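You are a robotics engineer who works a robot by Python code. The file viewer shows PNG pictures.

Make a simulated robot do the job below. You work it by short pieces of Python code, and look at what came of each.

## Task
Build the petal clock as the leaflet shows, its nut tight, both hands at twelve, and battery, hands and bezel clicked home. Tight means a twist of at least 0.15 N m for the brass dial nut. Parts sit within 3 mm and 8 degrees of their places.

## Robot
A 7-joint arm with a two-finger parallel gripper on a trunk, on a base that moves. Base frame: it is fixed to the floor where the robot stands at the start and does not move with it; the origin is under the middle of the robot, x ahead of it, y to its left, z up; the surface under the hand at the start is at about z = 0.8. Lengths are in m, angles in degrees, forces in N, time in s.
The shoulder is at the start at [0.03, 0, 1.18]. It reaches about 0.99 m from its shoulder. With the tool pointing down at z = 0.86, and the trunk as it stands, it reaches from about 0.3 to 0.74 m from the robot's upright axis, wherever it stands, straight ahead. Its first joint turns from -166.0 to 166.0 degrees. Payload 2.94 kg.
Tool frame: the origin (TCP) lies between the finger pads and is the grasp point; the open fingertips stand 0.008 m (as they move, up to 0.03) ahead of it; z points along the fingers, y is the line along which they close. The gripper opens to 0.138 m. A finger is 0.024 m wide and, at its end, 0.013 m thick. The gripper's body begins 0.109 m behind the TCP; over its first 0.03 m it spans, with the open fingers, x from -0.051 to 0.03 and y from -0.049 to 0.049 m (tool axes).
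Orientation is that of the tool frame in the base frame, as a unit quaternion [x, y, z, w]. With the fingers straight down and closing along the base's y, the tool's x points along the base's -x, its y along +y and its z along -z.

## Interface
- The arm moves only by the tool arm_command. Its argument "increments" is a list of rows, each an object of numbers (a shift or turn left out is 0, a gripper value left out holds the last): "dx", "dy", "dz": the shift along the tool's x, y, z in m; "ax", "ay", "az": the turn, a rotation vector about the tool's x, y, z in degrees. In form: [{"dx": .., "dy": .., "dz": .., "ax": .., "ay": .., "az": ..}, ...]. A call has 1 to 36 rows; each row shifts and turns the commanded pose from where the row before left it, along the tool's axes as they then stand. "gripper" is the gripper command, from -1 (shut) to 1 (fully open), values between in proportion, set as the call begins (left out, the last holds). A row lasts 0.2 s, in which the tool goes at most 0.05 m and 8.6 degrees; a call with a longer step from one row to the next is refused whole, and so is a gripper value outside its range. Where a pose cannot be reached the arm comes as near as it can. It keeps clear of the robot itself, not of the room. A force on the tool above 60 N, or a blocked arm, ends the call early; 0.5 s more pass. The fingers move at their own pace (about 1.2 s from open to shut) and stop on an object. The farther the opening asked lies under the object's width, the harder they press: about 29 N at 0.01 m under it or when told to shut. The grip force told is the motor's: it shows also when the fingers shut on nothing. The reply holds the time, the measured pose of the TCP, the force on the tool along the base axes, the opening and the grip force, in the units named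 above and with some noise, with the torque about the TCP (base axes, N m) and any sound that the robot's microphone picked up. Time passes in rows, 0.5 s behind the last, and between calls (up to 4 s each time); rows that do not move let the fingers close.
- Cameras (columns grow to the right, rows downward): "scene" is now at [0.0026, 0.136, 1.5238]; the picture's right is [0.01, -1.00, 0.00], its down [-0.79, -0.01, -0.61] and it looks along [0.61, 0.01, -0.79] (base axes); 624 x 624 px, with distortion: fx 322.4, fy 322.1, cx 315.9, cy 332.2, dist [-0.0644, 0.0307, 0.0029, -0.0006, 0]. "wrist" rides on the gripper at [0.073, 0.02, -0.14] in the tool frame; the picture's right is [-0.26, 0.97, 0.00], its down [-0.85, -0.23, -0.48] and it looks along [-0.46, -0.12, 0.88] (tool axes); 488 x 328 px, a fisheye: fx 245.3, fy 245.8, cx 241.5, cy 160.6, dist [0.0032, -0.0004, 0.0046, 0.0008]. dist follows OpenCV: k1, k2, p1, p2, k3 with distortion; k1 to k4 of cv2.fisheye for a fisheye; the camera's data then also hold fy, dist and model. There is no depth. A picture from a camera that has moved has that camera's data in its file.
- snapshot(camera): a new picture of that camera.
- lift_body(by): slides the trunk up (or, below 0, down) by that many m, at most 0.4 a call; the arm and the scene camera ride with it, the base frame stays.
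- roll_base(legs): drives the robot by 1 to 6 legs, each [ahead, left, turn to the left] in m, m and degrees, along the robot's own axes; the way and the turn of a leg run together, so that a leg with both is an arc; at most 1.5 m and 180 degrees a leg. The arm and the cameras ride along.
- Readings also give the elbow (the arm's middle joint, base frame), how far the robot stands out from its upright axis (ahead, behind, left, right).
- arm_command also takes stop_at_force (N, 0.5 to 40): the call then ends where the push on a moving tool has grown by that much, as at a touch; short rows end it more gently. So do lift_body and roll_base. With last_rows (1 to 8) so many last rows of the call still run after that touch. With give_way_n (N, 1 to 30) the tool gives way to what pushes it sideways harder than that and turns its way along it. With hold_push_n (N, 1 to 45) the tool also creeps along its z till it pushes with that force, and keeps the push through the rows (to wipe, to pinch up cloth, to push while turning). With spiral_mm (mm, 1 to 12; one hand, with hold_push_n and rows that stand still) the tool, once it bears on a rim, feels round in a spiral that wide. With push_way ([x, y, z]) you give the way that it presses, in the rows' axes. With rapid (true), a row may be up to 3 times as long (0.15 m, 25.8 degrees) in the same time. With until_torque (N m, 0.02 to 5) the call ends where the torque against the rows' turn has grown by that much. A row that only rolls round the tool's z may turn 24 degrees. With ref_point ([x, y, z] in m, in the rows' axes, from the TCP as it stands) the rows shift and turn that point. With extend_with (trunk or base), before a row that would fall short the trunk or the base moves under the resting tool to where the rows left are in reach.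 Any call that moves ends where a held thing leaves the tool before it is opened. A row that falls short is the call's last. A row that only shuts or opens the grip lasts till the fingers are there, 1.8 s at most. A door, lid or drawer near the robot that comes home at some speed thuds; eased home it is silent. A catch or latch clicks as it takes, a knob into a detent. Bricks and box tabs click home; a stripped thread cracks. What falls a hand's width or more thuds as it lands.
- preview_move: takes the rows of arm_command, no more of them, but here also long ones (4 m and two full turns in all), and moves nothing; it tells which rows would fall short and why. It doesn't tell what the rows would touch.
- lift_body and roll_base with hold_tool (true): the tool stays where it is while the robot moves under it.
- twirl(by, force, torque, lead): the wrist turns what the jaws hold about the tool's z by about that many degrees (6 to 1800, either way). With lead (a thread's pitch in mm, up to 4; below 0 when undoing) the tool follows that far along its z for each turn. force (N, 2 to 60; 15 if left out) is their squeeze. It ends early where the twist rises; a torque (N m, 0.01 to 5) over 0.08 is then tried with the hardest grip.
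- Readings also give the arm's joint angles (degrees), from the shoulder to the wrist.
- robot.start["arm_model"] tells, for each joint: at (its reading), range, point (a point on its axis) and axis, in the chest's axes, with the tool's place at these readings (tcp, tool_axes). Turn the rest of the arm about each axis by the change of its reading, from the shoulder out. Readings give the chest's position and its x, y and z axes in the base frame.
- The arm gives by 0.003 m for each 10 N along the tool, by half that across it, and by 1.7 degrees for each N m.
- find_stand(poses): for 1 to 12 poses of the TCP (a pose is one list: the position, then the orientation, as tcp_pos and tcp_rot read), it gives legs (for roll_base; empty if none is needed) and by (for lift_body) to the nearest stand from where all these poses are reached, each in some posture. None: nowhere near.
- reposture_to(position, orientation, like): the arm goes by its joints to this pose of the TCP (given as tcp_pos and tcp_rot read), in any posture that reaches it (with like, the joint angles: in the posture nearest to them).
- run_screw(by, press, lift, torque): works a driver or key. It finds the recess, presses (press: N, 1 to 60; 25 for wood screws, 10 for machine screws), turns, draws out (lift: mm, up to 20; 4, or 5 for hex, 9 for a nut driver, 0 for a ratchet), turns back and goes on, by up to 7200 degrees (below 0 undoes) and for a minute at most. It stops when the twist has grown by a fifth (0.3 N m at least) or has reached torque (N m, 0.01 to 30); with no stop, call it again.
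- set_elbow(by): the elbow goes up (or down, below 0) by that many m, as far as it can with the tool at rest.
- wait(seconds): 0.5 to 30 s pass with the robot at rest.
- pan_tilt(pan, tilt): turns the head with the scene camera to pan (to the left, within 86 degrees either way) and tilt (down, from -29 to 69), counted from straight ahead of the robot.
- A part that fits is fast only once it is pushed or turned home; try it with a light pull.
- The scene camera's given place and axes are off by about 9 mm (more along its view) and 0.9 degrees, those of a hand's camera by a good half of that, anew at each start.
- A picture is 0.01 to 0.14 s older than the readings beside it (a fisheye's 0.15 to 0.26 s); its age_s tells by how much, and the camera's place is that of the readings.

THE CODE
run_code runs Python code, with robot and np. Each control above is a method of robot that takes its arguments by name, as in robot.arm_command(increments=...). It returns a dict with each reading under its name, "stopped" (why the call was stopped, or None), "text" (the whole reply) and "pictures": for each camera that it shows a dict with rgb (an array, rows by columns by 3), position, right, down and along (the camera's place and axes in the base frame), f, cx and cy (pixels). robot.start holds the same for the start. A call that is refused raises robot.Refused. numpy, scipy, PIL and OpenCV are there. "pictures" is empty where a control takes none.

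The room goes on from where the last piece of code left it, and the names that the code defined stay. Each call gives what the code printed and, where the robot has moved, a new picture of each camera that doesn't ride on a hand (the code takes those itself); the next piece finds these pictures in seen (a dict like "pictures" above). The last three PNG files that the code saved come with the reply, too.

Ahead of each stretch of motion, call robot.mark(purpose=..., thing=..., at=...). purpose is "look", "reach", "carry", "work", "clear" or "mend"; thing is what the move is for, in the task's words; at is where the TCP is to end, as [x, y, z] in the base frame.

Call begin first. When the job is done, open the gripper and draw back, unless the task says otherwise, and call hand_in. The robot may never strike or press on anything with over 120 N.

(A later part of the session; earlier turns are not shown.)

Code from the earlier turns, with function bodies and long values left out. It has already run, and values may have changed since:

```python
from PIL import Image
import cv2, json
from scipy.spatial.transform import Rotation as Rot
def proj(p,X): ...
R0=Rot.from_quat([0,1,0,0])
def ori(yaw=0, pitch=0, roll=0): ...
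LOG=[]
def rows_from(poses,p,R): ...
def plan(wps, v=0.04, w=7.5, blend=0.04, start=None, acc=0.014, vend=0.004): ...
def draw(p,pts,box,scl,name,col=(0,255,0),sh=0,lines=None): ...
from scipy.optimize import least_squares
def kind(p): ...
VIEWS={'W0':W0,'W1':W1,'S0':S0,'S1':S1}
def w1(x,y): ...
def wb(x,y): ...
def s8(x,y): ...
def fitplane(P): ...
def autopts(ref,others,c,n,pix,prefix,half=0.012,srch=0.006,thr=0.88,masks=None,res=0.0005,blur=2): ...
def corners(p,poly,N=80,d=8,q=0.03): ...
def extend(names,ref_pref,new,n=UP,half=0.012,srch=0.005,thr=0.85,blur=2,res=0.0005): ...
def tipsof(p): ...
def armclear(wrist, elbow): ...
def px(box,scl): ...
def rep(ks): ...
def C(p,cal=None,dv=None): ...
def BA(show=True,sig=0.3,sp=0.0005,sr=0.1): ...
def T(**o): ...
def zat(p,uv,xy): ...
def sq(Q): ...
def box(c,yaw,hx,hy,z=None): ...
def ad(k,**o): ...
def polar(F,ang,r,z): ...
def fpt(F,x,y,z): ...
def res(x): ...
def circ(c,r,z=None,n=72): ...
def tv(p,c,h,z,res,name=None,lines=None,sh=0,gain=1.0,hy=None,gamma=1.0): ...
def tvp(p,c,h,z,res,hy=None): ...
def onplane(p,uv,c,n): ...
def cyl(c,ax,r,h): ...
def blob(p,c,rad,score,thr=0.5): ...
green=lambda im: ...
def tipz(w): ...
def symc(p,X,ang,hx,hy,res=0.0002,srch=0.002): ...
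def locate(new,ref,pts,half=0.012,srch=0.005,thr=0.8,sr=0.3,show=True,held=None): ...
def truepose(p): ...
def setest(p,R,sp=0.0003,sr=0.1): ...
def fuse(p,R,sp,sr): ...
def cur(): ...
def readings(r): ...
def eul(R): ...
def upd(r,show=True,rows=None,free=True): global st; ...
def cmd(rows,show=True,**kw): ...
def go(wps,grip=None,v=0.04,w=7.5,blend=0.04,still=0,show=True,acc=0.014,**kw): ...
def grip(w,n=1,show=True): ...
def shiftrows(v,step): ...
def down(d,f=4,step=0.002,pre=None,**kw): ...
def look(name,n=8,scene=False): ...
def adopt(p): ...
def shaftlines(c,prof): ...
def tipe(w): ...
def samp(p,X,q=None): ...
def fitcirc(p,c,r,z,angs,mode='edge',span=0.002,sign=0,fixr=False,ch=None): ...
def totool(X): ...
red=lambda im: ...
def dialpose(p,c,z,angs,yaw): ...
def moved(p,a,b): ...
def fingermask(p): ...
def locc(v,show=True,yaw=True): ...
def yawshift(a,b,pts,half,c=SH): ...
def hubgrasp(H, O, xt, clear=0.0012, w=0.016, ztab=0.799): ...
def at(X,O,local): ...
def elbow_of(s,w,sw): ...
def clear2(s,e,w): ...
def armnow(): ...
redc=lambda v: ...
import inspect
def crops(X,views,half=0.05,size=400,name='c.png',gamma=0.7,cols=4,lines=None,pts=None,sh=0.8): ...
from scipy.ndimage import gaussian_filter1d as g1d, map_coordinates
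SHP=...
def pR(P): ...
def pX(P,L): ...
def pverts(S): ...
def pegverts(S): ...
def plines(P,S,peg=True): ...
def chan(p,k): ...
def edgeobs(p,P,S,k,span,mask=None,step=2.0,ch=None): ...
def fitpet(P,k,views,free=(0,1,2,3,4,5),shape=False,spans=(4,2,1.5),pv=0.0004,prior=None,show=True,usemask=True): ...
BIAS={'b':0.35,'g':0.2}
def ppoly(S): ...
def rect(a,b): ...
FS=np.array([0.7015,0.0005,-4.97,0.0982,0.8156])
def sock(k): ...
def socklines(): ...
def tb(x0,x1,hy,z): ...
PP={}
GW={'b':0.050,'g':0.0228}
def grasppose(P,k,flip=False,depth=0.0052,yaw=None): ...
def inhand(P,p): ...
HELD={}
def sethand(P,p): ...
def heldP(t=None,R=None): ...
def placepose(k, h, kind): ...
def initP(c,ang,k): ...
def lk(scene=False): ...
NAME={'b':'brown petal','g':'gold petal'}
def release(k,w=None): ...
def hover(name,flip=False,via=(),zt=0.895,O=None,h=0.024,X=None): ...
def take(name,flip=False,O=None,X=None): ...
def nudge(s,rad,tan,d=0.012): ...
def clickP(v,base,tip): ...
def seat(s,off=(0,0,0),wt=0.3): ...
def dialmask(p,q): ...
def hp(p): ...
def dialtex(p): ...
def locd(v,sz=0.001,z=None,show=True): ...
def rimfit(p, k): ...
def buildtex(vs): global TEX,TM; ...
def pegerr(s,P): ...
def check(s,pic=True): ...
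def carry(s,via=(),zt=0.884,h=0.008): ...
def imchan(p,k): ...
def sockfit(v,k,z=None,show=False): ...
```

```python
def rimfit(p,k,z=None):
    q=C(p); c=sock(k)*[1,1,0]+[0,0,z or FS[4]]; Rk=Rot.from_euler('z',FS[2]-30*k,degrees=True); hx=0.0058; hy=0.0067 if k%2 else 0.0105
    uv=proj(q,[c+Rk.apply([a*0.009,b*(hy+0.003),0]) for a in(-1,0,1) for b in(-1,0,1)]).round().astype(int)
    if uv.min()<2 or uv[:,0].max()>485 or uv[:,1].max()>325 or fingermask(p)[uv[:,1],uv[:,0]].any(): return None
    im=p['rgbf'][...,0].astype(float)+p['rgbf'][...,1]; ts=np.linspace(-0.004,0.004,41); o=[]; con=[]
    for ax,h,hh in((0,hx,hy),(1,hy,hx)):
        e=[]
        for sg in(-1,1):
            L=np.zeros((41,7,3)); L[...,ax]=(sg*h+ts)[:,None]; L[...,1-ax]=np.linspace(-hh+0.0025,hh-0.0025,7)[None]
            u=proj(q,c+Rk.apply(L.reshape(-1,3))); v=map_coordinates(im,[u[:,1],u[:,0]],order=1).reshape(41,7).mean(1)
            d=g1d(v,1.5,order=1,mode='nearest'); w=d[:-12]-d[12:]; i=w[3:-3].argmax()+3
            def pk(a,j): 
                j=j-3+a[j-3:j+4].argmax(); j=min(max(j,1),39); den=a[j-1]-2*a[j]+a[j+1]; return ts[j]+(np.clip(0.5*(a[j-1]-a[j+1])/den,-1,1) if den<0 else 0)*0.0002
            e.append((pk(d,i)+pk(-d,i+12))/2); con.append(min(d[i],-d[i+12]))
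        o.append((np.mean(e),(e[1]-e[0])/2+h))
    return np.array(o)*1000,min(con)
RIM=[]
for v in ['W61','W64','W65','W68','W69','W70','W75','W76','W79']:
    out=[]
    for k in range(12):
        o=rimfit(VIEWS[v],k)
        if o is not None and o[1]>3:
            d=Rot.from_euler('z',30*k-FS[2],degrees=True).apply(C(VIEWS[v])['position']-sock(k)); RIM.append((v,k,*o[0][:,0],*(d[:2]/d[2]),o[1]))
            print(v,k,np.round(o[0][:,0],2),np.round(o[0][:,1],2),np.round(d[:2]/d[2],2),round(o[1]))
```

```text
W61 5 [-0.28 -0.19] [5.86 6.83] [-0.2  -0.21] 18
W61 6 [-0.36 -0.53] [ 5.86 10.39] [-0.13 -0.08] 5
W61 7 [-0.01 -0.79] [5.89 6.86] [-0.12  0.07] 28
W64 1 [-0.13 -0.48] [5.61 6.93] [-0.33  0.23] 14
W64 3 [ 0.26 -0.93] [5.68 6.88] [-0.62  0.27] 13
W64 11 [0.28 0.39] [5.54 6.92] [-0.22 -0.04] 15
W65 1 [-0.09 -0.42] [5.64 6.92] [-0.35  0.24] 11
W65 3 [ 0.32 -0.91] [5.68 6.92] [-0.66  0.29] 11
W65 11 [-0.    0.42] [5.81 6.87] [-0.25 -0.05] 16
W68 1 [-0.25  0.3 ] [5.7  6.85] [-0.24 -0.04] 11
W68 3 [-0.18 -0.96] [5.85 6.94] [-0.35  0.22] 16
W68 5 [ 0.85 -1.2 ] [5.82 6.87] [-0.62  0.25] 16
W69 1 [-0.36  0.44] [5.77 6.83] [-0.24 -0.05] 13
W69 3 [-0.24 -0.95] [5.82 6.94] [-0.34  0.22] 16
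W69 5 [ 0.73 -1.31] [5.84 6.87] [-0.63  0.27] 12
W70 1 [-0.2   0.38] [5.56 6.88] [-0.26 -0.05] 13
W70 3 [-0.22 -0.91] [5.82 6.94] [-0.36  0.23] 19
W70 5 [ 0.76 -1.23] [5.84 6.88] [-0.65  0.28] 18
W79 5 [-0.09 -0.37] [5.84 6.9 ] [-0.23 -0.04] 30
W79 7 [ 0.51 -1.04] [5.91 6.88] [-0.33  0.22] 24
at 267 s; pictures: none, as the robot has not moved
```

```python
def fitFS(RIM,show=True):
    def res(x):
        r=[]
        for v,k,er,et,sr,st_,c in RIM:
            Rk=Rot.from_euler('z',30*k-FS[2],degrees=True); d=Rk.apply([x[0],x[1],0]); w=1/np.sqrt(1+4*(sr**2+st_**2))
            r+=[w*(d[0]+x[3]-x[4]*sr-er),w*(d[1]+x[2]*1.714-x[4]*st_-et)]
        return np.array(r)
    f=least_squares(res,np.zeros(5),loss='soft_l1',f_scale=0.15)
    if show: print(np.round(f.x,2),np.round(f.fun,2))
    return f.x
x=fitFS(RIM)
FS=FS+[x[0]/1e3,x[1]/1e3,x[2],x[3]/1e3,x[4]/1e3]; print(FS)
for k in 'bg': SHP[k]['t']=SHP[k]['t']; SHP[k]['peg'][3]=0.8316-FS[4]-SHP[k]['t']
print(SHP['b']['peg'])
def pe(v,t0,s,flip=False):
    t,R=truepose(VIEWS[v]); Rh=R0.inv()*Rot.from_euler('z',180 if flip else 0,degrees=True); P=np.r_[t+R.apply(np.array(t0)*1e-3),(R*Rh).as_euler('ZYX',degrees=True)]
    return pegerr(s,P)
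print('in  ',pe('W65',[27.0,-0.09,26.85],0)); print('rim ',pe('W69',[25.68,-0.39,27.61],2),pe('W69',[26.0,-0.3,27.1],2)); print('in  ',pe('W70',[25.68,-0.39,27.61],2),pe('W70',[26.0,-0.3,27.1],2))
for v in['W74','W75','W76']: print(v,pe(v,[-26.81,0.16,26.91],4,True))
print('now',pegerr(6,heldP()))
```

```text
[-0.04  0.49 -0.11 -0.62  2.46] [-0.01  0.05  0.13  0.05  0.01  0.04  0.02  0.08  0.1  -0.01 -0.15 -0.01
  0.03  0.02  0.12 -0.04  0.14 -0.02 -0.07 -0.01 -0.05  0.12 -0.07 -0.04
  0.02 -0.11 -0.01  0.11  0.01 -0.   -0.08 -0.05  0.01  0.06  0.03 -0.06
 -0.11 -0.15  0.01 -0.05]
[ 0.7015  0.001  -5.0782  0.0976  0.8181]
[0.006, 0.004, 0.008, np.float64(0.007937681745047546)]
in   [ 1.  -0.   6.3]
rim  [ 1.6  0.  13.3] [ 1.3  0.1 13.8]
in   [ 1.3 -0.4  5.1] [ 1.  -0.3  5.6]
W74 [ 1.  -0.6 14. ]
W75 [ 0.9 -0.1 13.5]
W76 [0.7 0.3 6.3]
now [ 0.2  0.4 19.8]
at 267 s; pictures: none, as the robot has not moved
```

```python
SHP['b']['peg']=[0.0054,0.004,0.008,0.0079]; SHP['g']['peg']=[0.0054,0.004,0.005,0.0079]
def socklines(): return [box(sock(k),FS[2]-30*k,0.0045,0.0092 if k%2==0 else 0.0056) for k in range(12)]
def seat(s,off=(0,0,0)):
    k=HELD['k']; X,O=placepose(s,0.002,k); X=X+off; t,R=cur(); print('corr',np.round((X-t)*1000,2))
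    robot.mark(purpose='work',thing=NAME[k],at=(X-[0,0,0.0095]).tolist())
    r=cmd(rows_from([((t+X)/2,O),(X,O),(X,O)],t,R),show=False)
    n,p=lk(); locd(n); adopt(p); t,R=cur(); e=pegerr(s,heldP()); print('peg',e)
    X,_=placepose(s,0.0015,k); X=X+off; X[:2]=t[:2]+(X[:2]-t[:2]); 
    pv=heldP(); pg=pX(pv,[SHP[k]['peg'][0],0,0]); d=(sock(s)+off-pg)*[1,1,0]     # keep the yaw, bring the peg over the socket
    rows=shiftrows(d+[0,0,X[2]-t[2]],0.003)+([dict(dx=0)] if np.linalg.norm(d)>0.0003 else [])+shiftrows([0,0,-0.012],0.002)
    r=cmd(rows,stop_at_force=2.5,show=False); print(r['stopped'] and r['stopped'][:20],r['ft_force'],r['tcp_pos'])
    return check(s)
ok=seat(6); print(ok)
```

```text
corr [-0.48  0.5  -4.4 ]
locd W80 3761 ncc 0.97 shift [ 0.71 -1.2   0.52  0.11] -> [0.5829 0.0098 0.861 ] [175.07   0.11   0.05]
peg [-0.5  1.4 15.7]
stopped in row 6: th [-0.1, -0.4, 0.1] [0.581, 0.0101, 0.8558]
locd W81 3671 ncc 0.97 shift [1.28 0.83 0.45 0.05] -> [0.5826 0.0121 0.8555] [175.08   0.16   0.18]
top z 0.8282 0.8289 peg rad/tan mm [-0.  -0.8] [-0.3 -0.5] yaw err -0.0
False
at 269 s; pictures: scene, d.png
```

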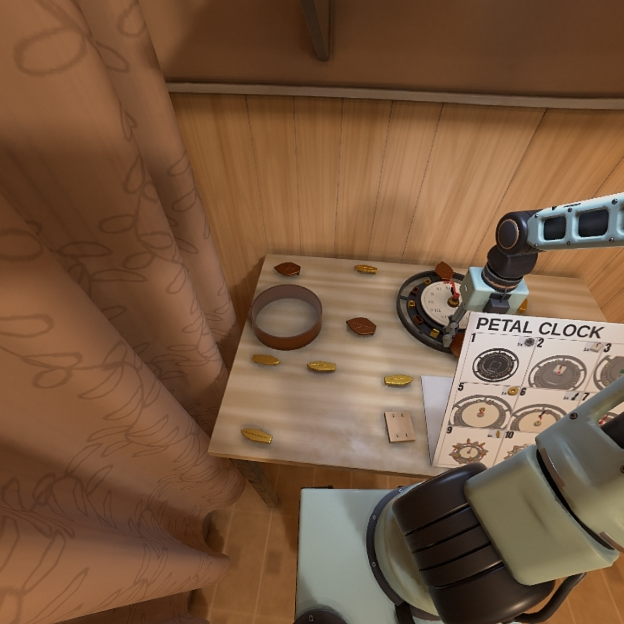

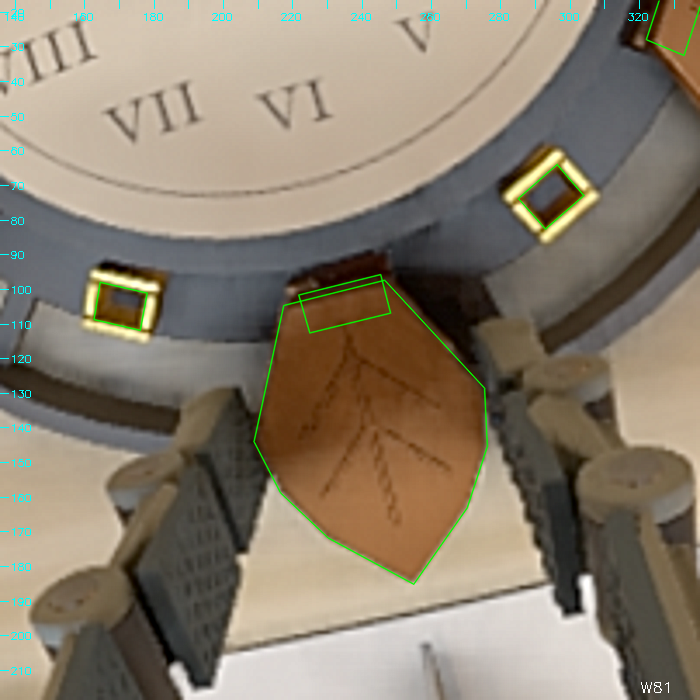

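```python
v=Rot.from_euler('z',FS[2]-180,degrees=True).apply([0,0.0005,-0.001])
r=cmd(shiftrows(v,0.002)+shiftrows([0,0,-0.006],0.0015),stop_at_force=4)
print(check(6))
```

```text
t 270.9 est [0.5812 0.0118 0.8513] [175.05   0.19   0.08] inn None F [1.1, -0.9, 0.0] T [-0.01, 0.0, -0.03] open 0.0521 g 28.9 | stopped in row 5: the force on the tool changed by as much a {'stopped in row 5': "the force on the tool changed by as much as was asked; the commanded pose now lies on the row's line, as far along as the tool got"}
locd W82 3627 ncc 0.97 shift [ 1.5   0.2  -0.18  0.01] -> [0.5827 0.012  0.8511] [175.06   0.19   0.08]
top z 0.8238 0.8235 peg rad/tan mm [-0.  -0.8] [ 0.4 -0.7] yaw err 0.2
True
at 271 s; pictures: scene, d.png
```

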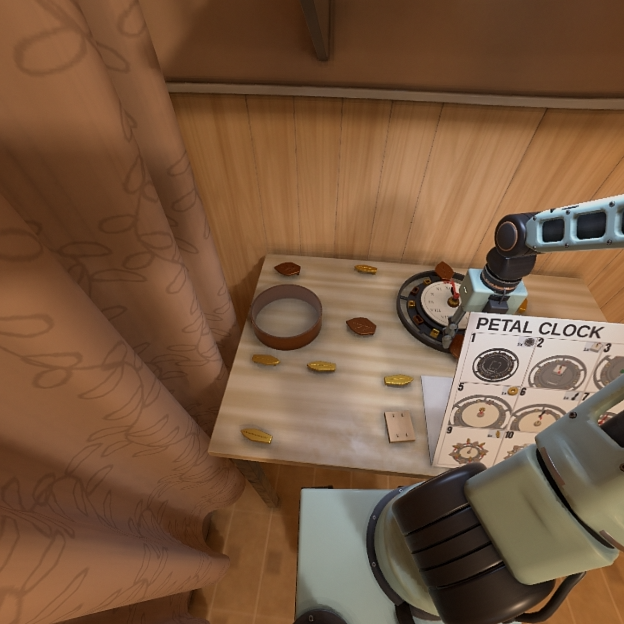

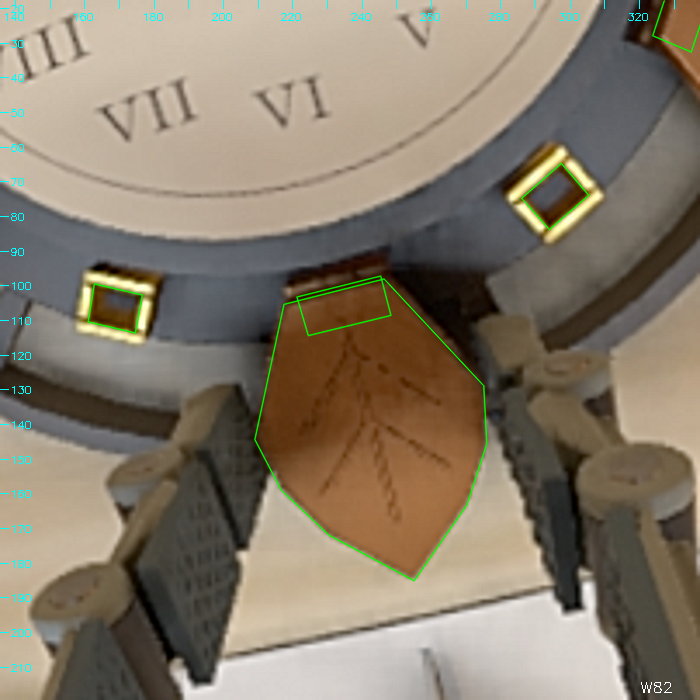

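```python
release('b')
hover('b1',via=[([0.605,0.11,0.888],ori(130))],zt=0.888)
```

```text
t 271.6 est [0.5827 0.012  0.8511] [175.06   0.19   0.08] inn [-2.1  1.1  0.4] F [-0.09, -0.1, 0.1] T [0.0, 0.02, 0.01] open 0.0657 g 0.0 |  
t 275.8 est [0.6356 0.2225 0.8649] [71.28 -0.32 -0.01] inn [-2.2 -0.4 -0.6] F [0.09, -0.03, -0.44] T [-0.01, -0.02, 0.02] open 0.0657 g 0.1 |  
elbow [0.3855 0.1231 1.3628] swivel 17.2 clear shelf,leaflet [0.053 0.143] q [24.4, 30.0, 35.5, 112.4, -24.5, 45.3, -46.3]
fit b [0.6286 0.1964 0.8144] [71.65  0.    0.  ] n [93] med px 0.1 off
at 276 s; pictures: scene, c.png
```

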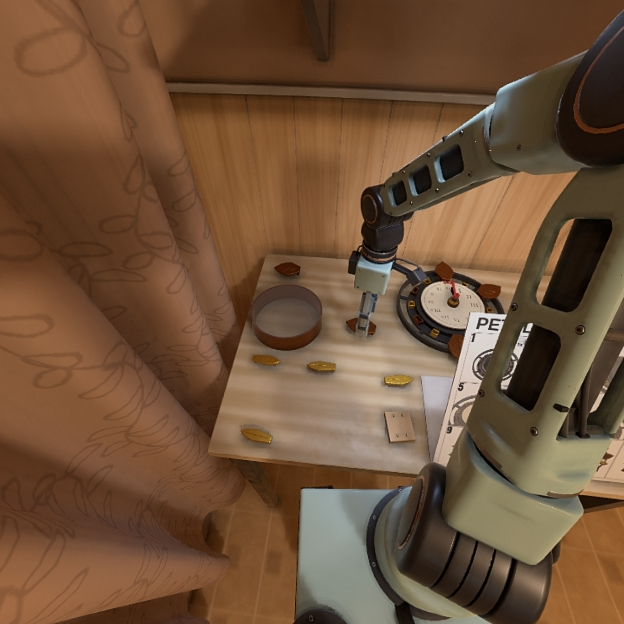

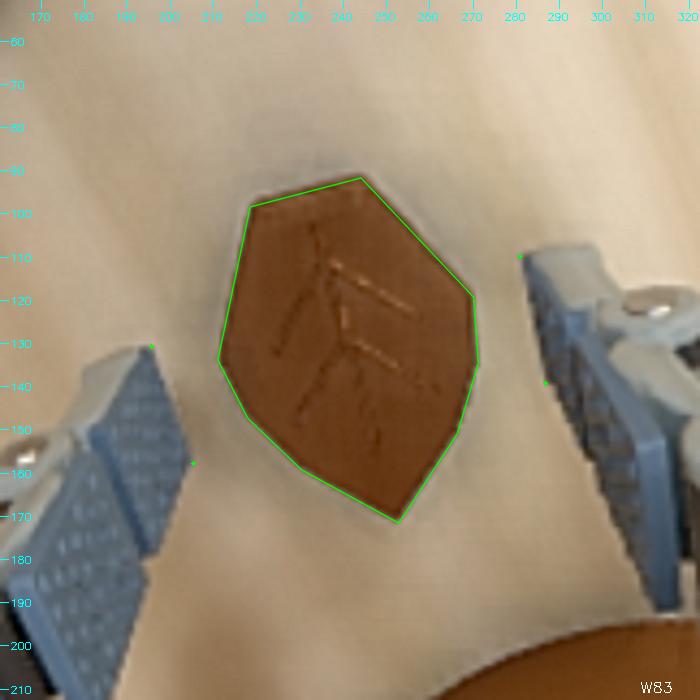

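```python
take('b1')
carry(8,zt=0.878)
e=pegerr(8,heldP())
if np.linalg.norm(e[:2])<4: ok=seat(8); print(ok)
```

```text
t 276.9 est [0.6366 0.2223 0.8402] [71.74  0.12  0.11] inn [-1.2  0.7 -0.2] F [0.6, -0.2, 0.6] T [0.02, 0.0, 0.0] open 0.0657 g 0.1 |  
t 277.9 est [0.6366 0.2223 0.8402] [71.74  0.12  0.11] inn [-0.2  0.3 -0.5] F [0.23, -0.24, 0.26] T [0.02, -0.05, 0.03] open 0.052 g 28.6 |  
fit b [0.6283 0.1967 0.8142] [71.55  0.    0.  ] n [94] med px 0.15 off  
in hand (array([26.98, -0.18, 25.95]), array([0.11, 0.12, 0.19]))
t 280.6 est [0.651  0.1085 0.865 ] [115.14   0.05  -0.34] inn [-0.  -0.7 -0.8] F [-0.22, 0.01, -1.15] T [0.02, -0.01, 0.01] open 0.052 g 29.0 |  
elbow [0.3721 0.0472 1.3403] swivel 24.3 clear shelf,leaflet [0.066 0.122] q [44.0, 35.3, 43.5, 108.0, -31.4, 49.0, -99.8]
locd W85 3671 ncc 0.97 shift [0.91 0.29 0.29 0.05] -> [0.6518 0.1088 0.8653] [115.19   0.05  -0.34]
fit b [0.6637 0.084  0.8402] [115.01  -0.05  -0.34] n [68] med px 0.15 off  
in hand (array([27.49, -0.05, 25.09]), array([-0.  , -0.  ,  0.18])) peg [-0.5 -0.9 21.3] [-1.  -0.7 22.1]
corr [-0.84  0.19 -5.8 ]
locd W86 3611 ncc 0.97 shift [-0.04  0.18 -0.17  0.06] -> [0.6507 0.109  0.8591] [115.19   0.09   0.01]
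peg [ 0.2  0.2 15.1]
stopped in row 8: th [-0.4, -0.5, 0.1] [0.6503, 0.1078, 0.8495]
locd W87 3564 ncc 0.96 shift [ 1.2   0.27 -0.    0.06] -> [0.6519 0.1087 0.85  ] [115.17   0.25  -0.02]
top z 0.8239 0.8241 peg rad/tan mm [-0.4 -0.7] [-0.4 -0.2] yaw err -0.5
True
at 284 s; pictures: scene, c.png, d.png
```

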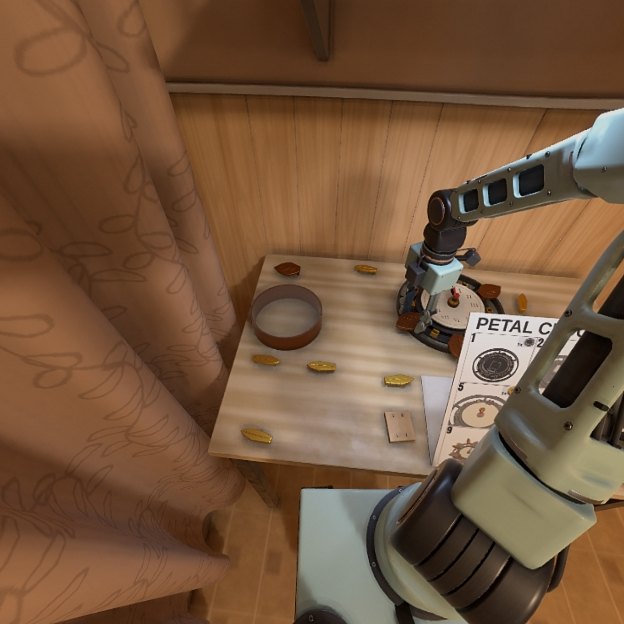

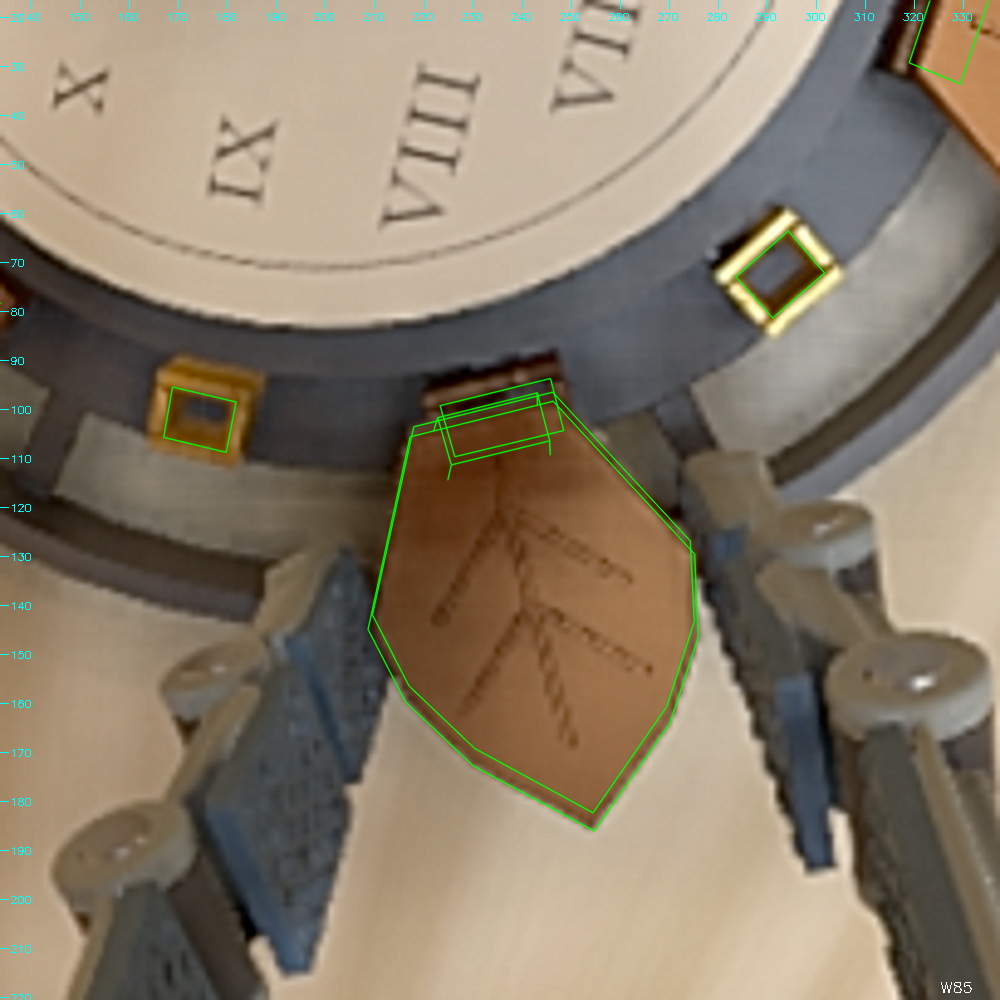

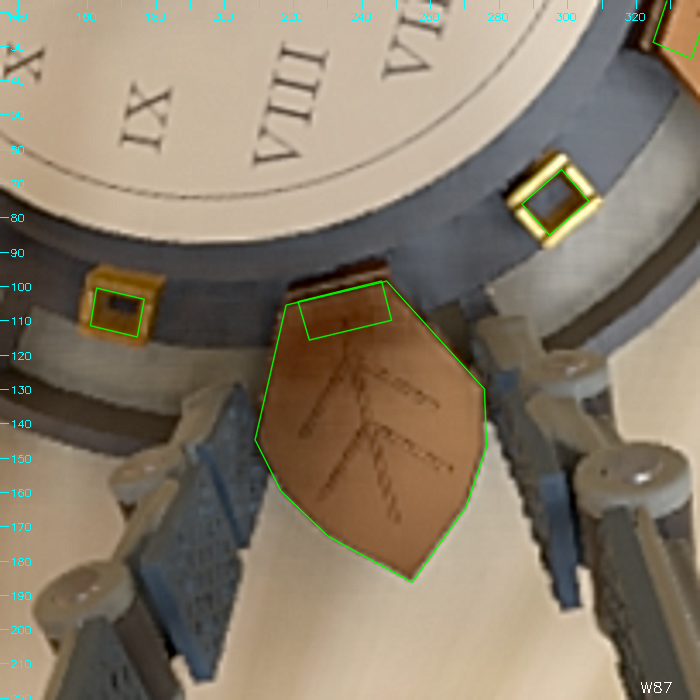

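```python
X,O=grasppose(PP['b5'],'b'); t,R=cur(); print(X)
txt=robot.preview_move(increments=rows_from(plan([([t[0],t[1],0.888],None),([0.79,0.26,0.888],ori(95)),(X+[0,0,0.038],O),(X,O)]),t,R)[:36])['text']; print(txt)
if 'every row' in txt:
    release('b')
    hover('b5',via=[([0.79,0.26,0.888],ori(95))],zt=0.888)
```

```text
[0.8368 0.4119 0.8412]
every row is in reach
t 284.5 est [0.6519 0.1087 0.85  ] [115.17   0.25  -0.02] inn [-1.1 -0.2  0. ] F [-0.01, 0.38, -0.06] T [0.01, 0.02, 0.0] open 0.0657 g 0.0 |  
t 287.8 est [0.8368 0.4126 0.8645] [83.33 -0.25 -0.03] inn [-0.1  1.1 -1.2] F [-0.21, -0.1, 0.02] T [-0.03, -0.01, 0.0] open 0.0657 g 0.1 |  
elbow [0.5251 0.2585 1.1837] swivel 28.2 clear shelf,leaflet [0.132 0.107] q [-8.8, 66.0, 30.7, 41.7, -28.9, 77.6, -54.2]
fit b [0.8336 0.3843 0.8162] [84.11  0.    0.  ] n [88] med px 0.16 off
at 288 s; pictures: scene, c.png
```

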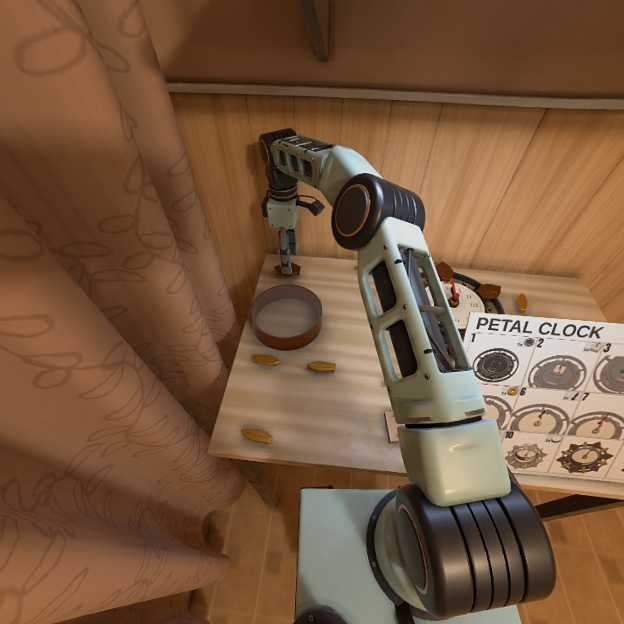

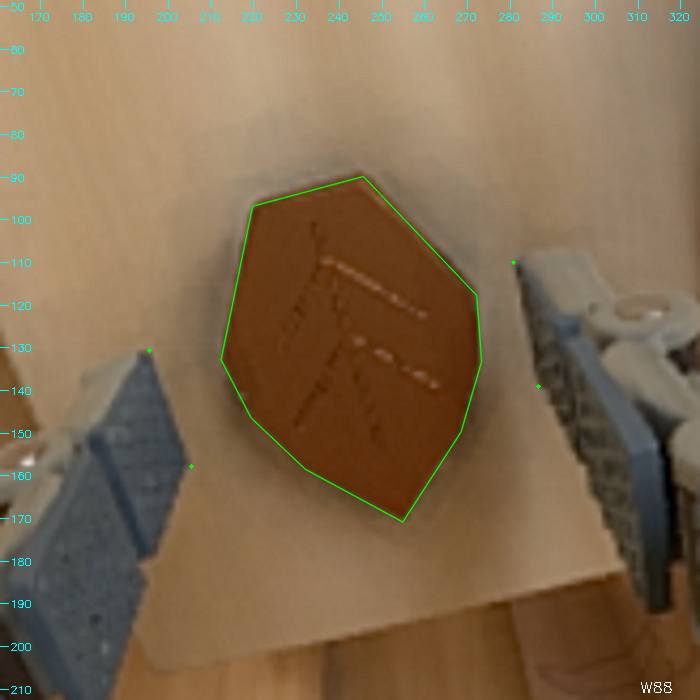

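```python
P=PP['b5'].copy(); P[2]=0.8153; PP['b5']=fitpet(P,'b',['W88'],free=(0,1,3),pv=1e-6)
take('b5')
carry(10,zt=0.88)
e=pegerr(10,heldP())
if np.linalg.norm(e[:2])<4: ok=seat(10); print(ok)
```

```text
fit b [0.8337 0.3846 0.8153] [84.12  0.    0.  ] n [88] med px 0.21 off  
t 288.9 est [0.8361 0.412  0.8408] [83.95 -0.28  0.02] inn [-0.7  1.2 -0.9] F [-0.6, -0.1, -0.1] T [0.0, 0.02, 0.01] open 0.0657 g 0.0 |  
t 289.9 est [0.8361 0.412  0.8408] [83.95 -0.28  0.02] inn [-0.9  0.3 -0.5] F [-0.16, 0.09, -0.2] T [0.01, 0.0, 0.01] open 0.052 g 28.7 |  
fit b [0.8336 0.3846 0.8153] [84.41  0.    0.  ] n [86] med px 0.17 off  
in hand (array([27.38, -0.37, 25.72]), array([ 0.02, -0.28, -0.46]))
t 293.0 est [0.77   0.0981 0.8644] [54.68  0.1   0.01] inn [-0.2 -1.3 -1.3] F [-0.04, 0.22, -0.79] T [0.0, 0.0, -0.03] open 0.052 g 28.7 |  
elbow [0.4492 0.0792 1.2842] swivel 20.6 clear shelf,leaflet [0.046 0.131] q [26.6, 47.2, 28.2, 79.1, -23.5, 59.5, -49.0]
locd W90 2746 ncc 0.97 shift [ 0.51 -0.45 -0.31  0.07] -> [0.7704 0.0977 0.8641] [54.75  0.1   0.01]
fit b [0.7546 0.075  0.839 ] [55.13 -0.1   0.01] n [81] med px 0.11 off  
in hand (array([27.73, -0.27, 25.08]), array([ 0.  , -0.  , -0.39])) peg [-0.7 -1.1 20.3] [-1.1 -1.  21. ]
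corr [-0.35  1.22 -4.86]
locd W91 2686 ncc 0.97 shift [ 0.37 -0.04  1.56 -0.17] -> [0.7705 0.0986 0.8608] [54.21  0.08 -0.  ]
peg [-0.  -0.5 17. ]
stopped in row 8: th [0.9, -0.6, -0.2] [0.7692, 0.0977, 0.8496]
locd W92 2669 ncc 0.96 shift [ 0.47  1.    0.24 -0.04] -> [0.7698 0.0986 0.8502] [54.32  0.22 -0.02]
top z 0.8243 0.8248 peg rad/tan mm [-0.3  0.1] [-0.4  0.2] yaw err -0.3
True
at 296 s; pictures: scene, c.png, d.png
```

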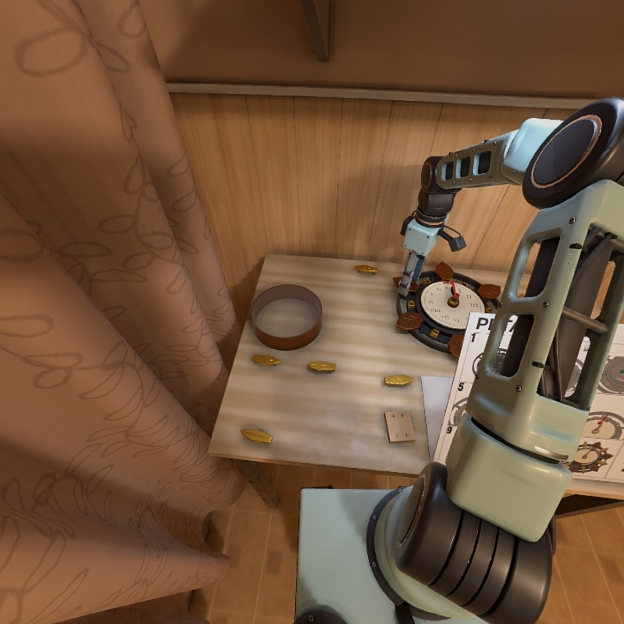

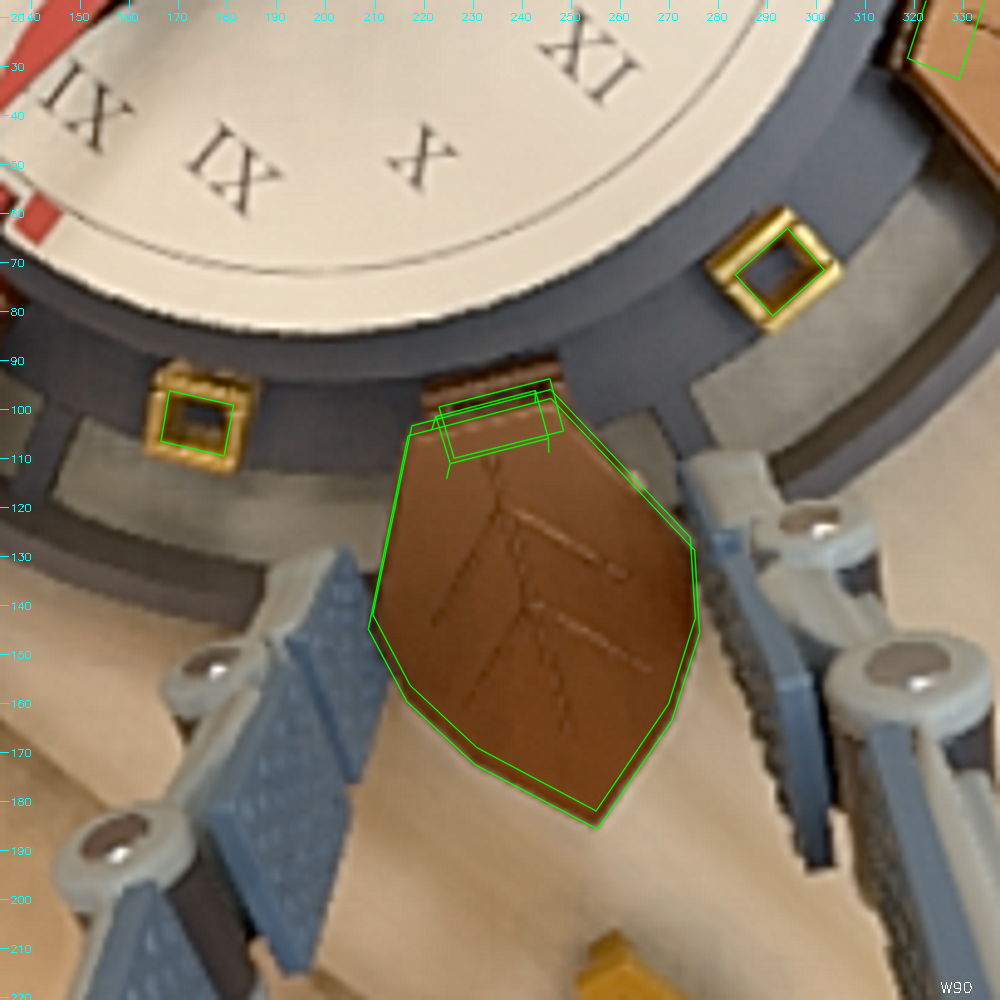

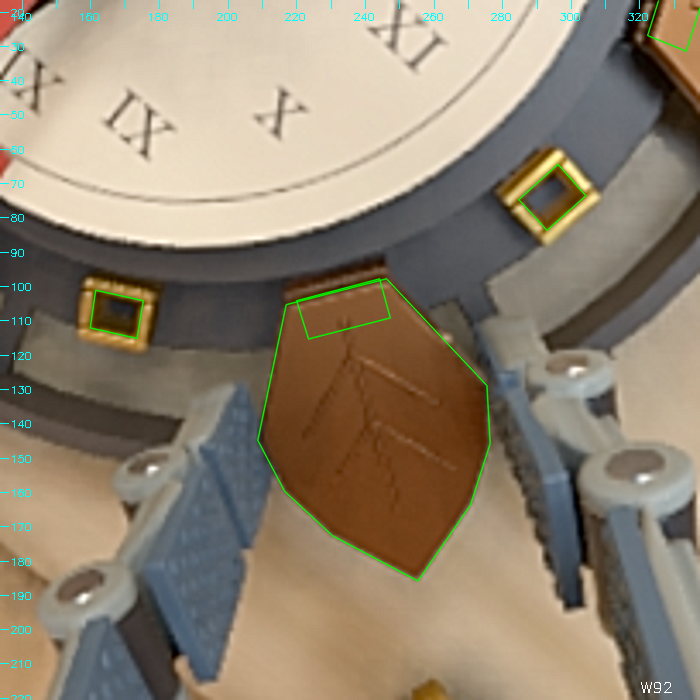

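```python
PP['g5']=fitpet(clickP('W62',(245.5,204),(307,197)),'g',['W62'],free=(0,1,3),pv=1e-6,spans=(3,2,1.5))
ims=[]
for v in ['W62','W66','W64','W61']:
    p=VIEWS[v]; q=dict(C(p),rgb=np.clip(255*(p['rgbf']/255)**0.7,0,255).astype(np.uint8))
    Wl=[np.linspace([0.910+0.09*(y-0.189),y,0.75],[0.910+0.09*(y-0.189),y,1.0],10) for y in(0.388,0.288,0.189,-0.01)]
    ims.append(draw(q,None,(0,150,488,290),3,None,sh=0.8,lines=Wl))
Image.fromarray(np.vstack(ims[:3])).save('a.png')
crops(pX(PP['g5'],[0.03,0,0]),['W62','W63','W29'],0.04,500,'c.png',cols=3,lines=plines(PP['g5'],SHP['g']),sh=0.3)
```

```text
0.06250490642785099
fit g [0.8362 0.1732 0.815 ] [77.84  0.    0.  ] n [42] med px 0.17 off
at 296 s; pictures: a.png, c.png
```

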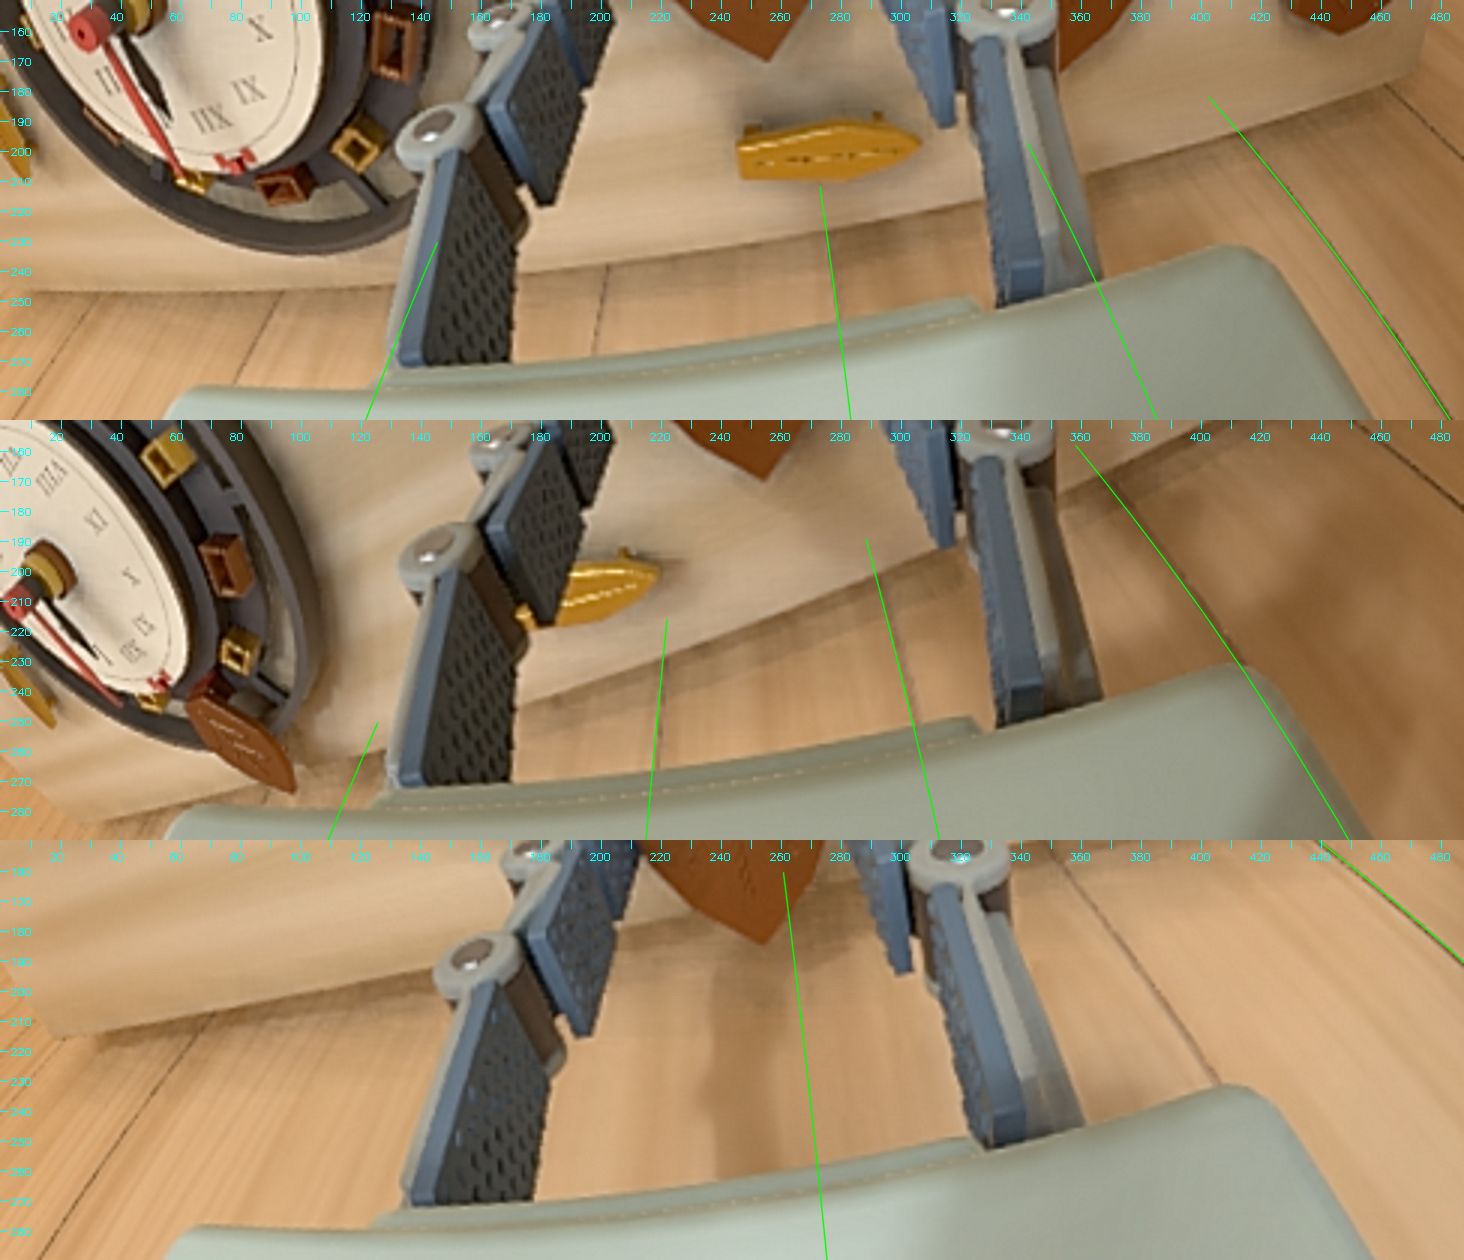

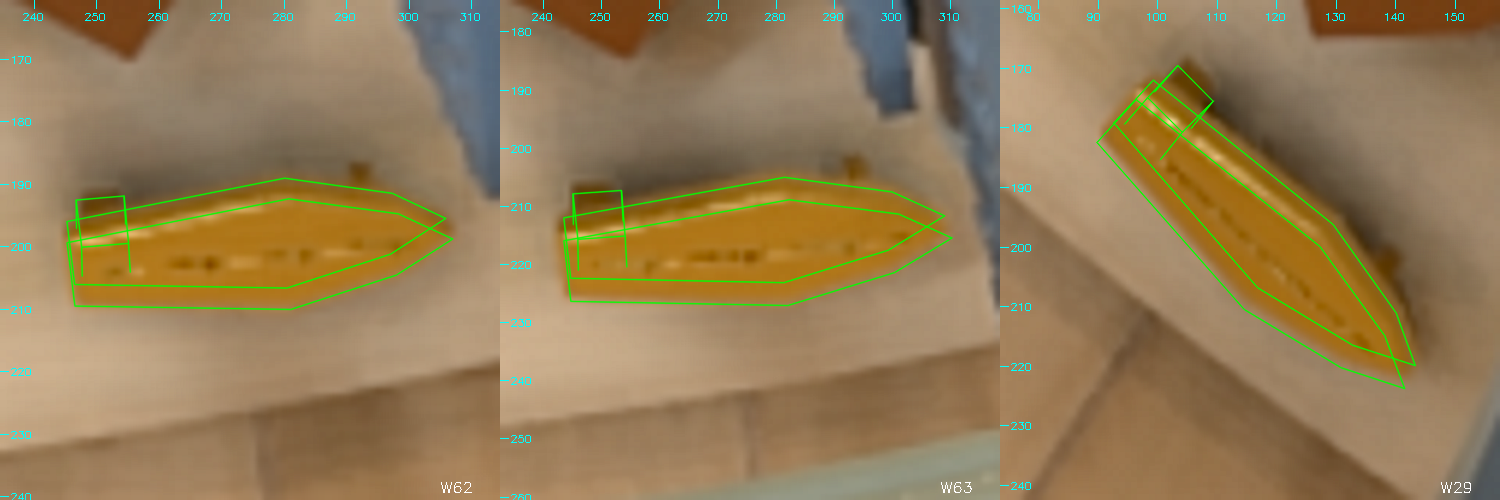

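```python
release('b',0.064)
t,R=cur(); X,O=grasppose(PP['g5'],'g'); print(X,eul(O))
robot.mark(purpose='reach',thing='gold petal',at=X.tolist())
go([([t[0],t[1],0.876],None)],v=0.02,show=False) if False else None
H=X+[0,0,0.024]
r=go([([t[0],t[1],0.88],None),([0.822,0.185,0.878],O),(H,O)],still=2,blend=0.03)
n,p=lk(); armnow()
P,s=fitpet(PP['g5'],'g',[n],free=(0,1,3),pv=1e-6,spans=(4,2,1.5),shape=True)
crops(pX(P,[0.03,0,-0.003]),[n],0.05,900,'c.png',cols=1,lines=plines(P,s),pts=tipsof(p),sh=0.3)
```

```text
t 296.3 est [0.7698 0.0986 0.8502] [54.32  0.22 -0.02] inn [-0.8  0.6 -0.6] F [0.34, -0.17, 0.16] T [0.03, 0.02, -0.02] open 0.0635 g 0.0 |  
[0.8427 0.2035 0.8409] [77.84 -0.    0.  ]
t 298.6 est [0.8431 0.204  0.8647] [77.88 -0.07  0.03] inn [ 0.7  0.8 -0.4] F [0.36, -0.11, -0.21] T [-0.02, 0.01, -0.03] open 0.0635 g 0.1 |  
elbow [0.5108 0.1346 1.222 ] swivel 27.4 clear shelf,leaflet [0.094 0.078] q [12.8, 59.1, 31.2, 56.5, -28.1, 70.9, -63.6]
fit g [0.8369 0.1736 0.815 ] [78.39  0.    0.  ] n [71] med px 0.06 off  ({'xs': [0.0, 34.8, 52.0, 62.0], 'ws': [6.9, 11.7, 6.9, 0.0], 't': 5.6, 'peg': [5.4, 4.0, 5.0, 7.9]}, np.float64(-0.0))
at 299 s; pictures: scene, c.png
```

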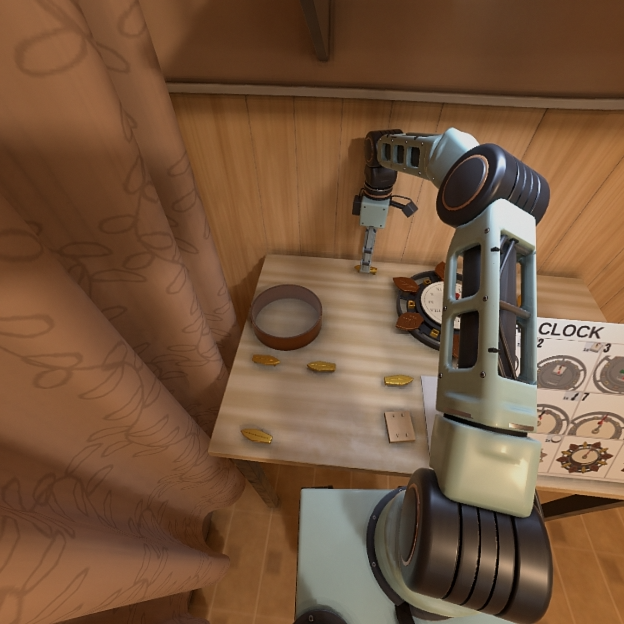

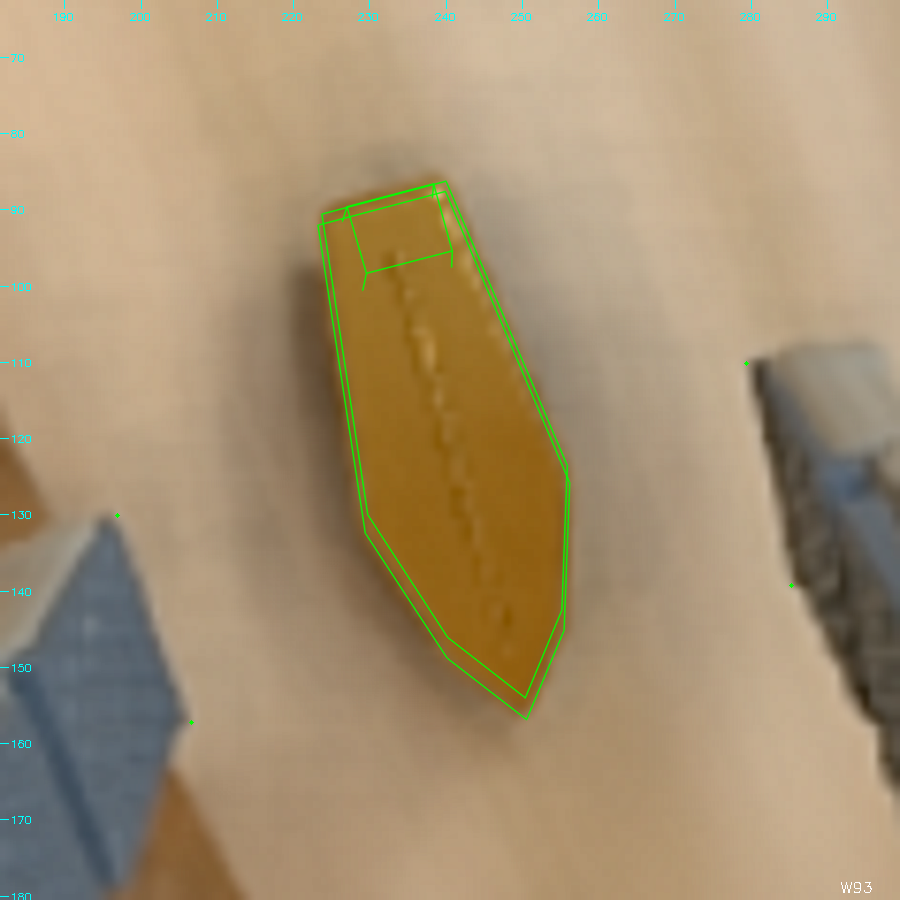

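```python
s_=inspect.getsource(edgeobs).replace("True)>-1.0","True)>(-1.0 if k=='b' else 0.3)"); exec(s_)
P,s=fitpet(PP['g5'],'g',['W93'],free=(0,1,3),pv=1e-6,spans=(3,2,1.5),shape=True)
SHP['g'].update(xs=list(s['xs']),ws=list(s['ws'])); PP['g5']=P; GW['g']=0.0237
ims=[]
for v,P0 in [('W62',P),('W63',P),('W12',[0.4933,0.1901,0.815,-87,0,0]),('W49',[0.6985,-0.1865,0.815,-19.6,0,0])]:
    Q=fitpet(P0,'g',[v],free=(0,1,3),pv=1e-6,spans=(3,2,1.5)); p=VIEWS[v]; sd=np.sign(pR(Q).inv().apply(C(p)['position']-Q[:3])[1])
    xs=np.arange(-0.004,0.066,0.0001); zs=np.arange(0.004,-0.022,-0.0001)
    L=np.stack([np.tile(xs,(len(zs),1)),np.full((len(zs),len(xs)),sd*0.005),np.tile(zs[:,None],(1,len(xs)))],-1)
    uv=proj(C(p),pX(Q,L.reshape(-1,3))); im=np.stack([map_coordinates(p['rgbf'][...,c].astype(float),[uv[:,1],uv[:,0]],order=3) for c in range(3)],-1).reshape(len(zs),len(xs),3)
    im=np.ascontiguousarray(np.clip(255*(np.clip(im,0,255)/255)**0.7,0,255).astype(np.uint8))
    for x in(0,1.4,9.4): c=int((x+4)*10); cv2.line(im,(c,150),(c,259),(0,255,0),1)
    cv2.line(im,(0,40),(60,40),(0,255,0),1); cv2.line(im,(0,175),(30,175),(0,255,0),1); ims.append(im)
Image.fromarray(np.vstack([np.hstack(ims[:2]),np.hstack(ims[2:])])).save('c.png')
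```

```text
fit g [0.8368 0.1732 0.815 ] [78.38  0.    0.  ] n [78] med px 0.07 off  ({'xs': [0.0, 35.2, 52.4, 62.4], 'ws': [6.8, 11.7, 6.9, 0.0], 't': 5.6, 'peg': [5.4, 4.0, 5.0, 7.9]}, np.float64(-0.0))
fit g [0.8361 0.1732 0.815 ] [77.45  0.    0.  ] n [45] med px 0.31 off  
fit g [0.835  0.1727 0.815 ] [77.12  0.    0.  ] n [34] med px 0.16 off  
fit g [0.4934 0.1913 0.815 ] [-87.18   0.     0.  ] n [38] med px 0.11 off  
fit g [ 0.698  -0.1874  0.815 ] [-19.58   0.     0.  ] n [60] med px 0.14 off
at 299 s; pictures: c.png
```

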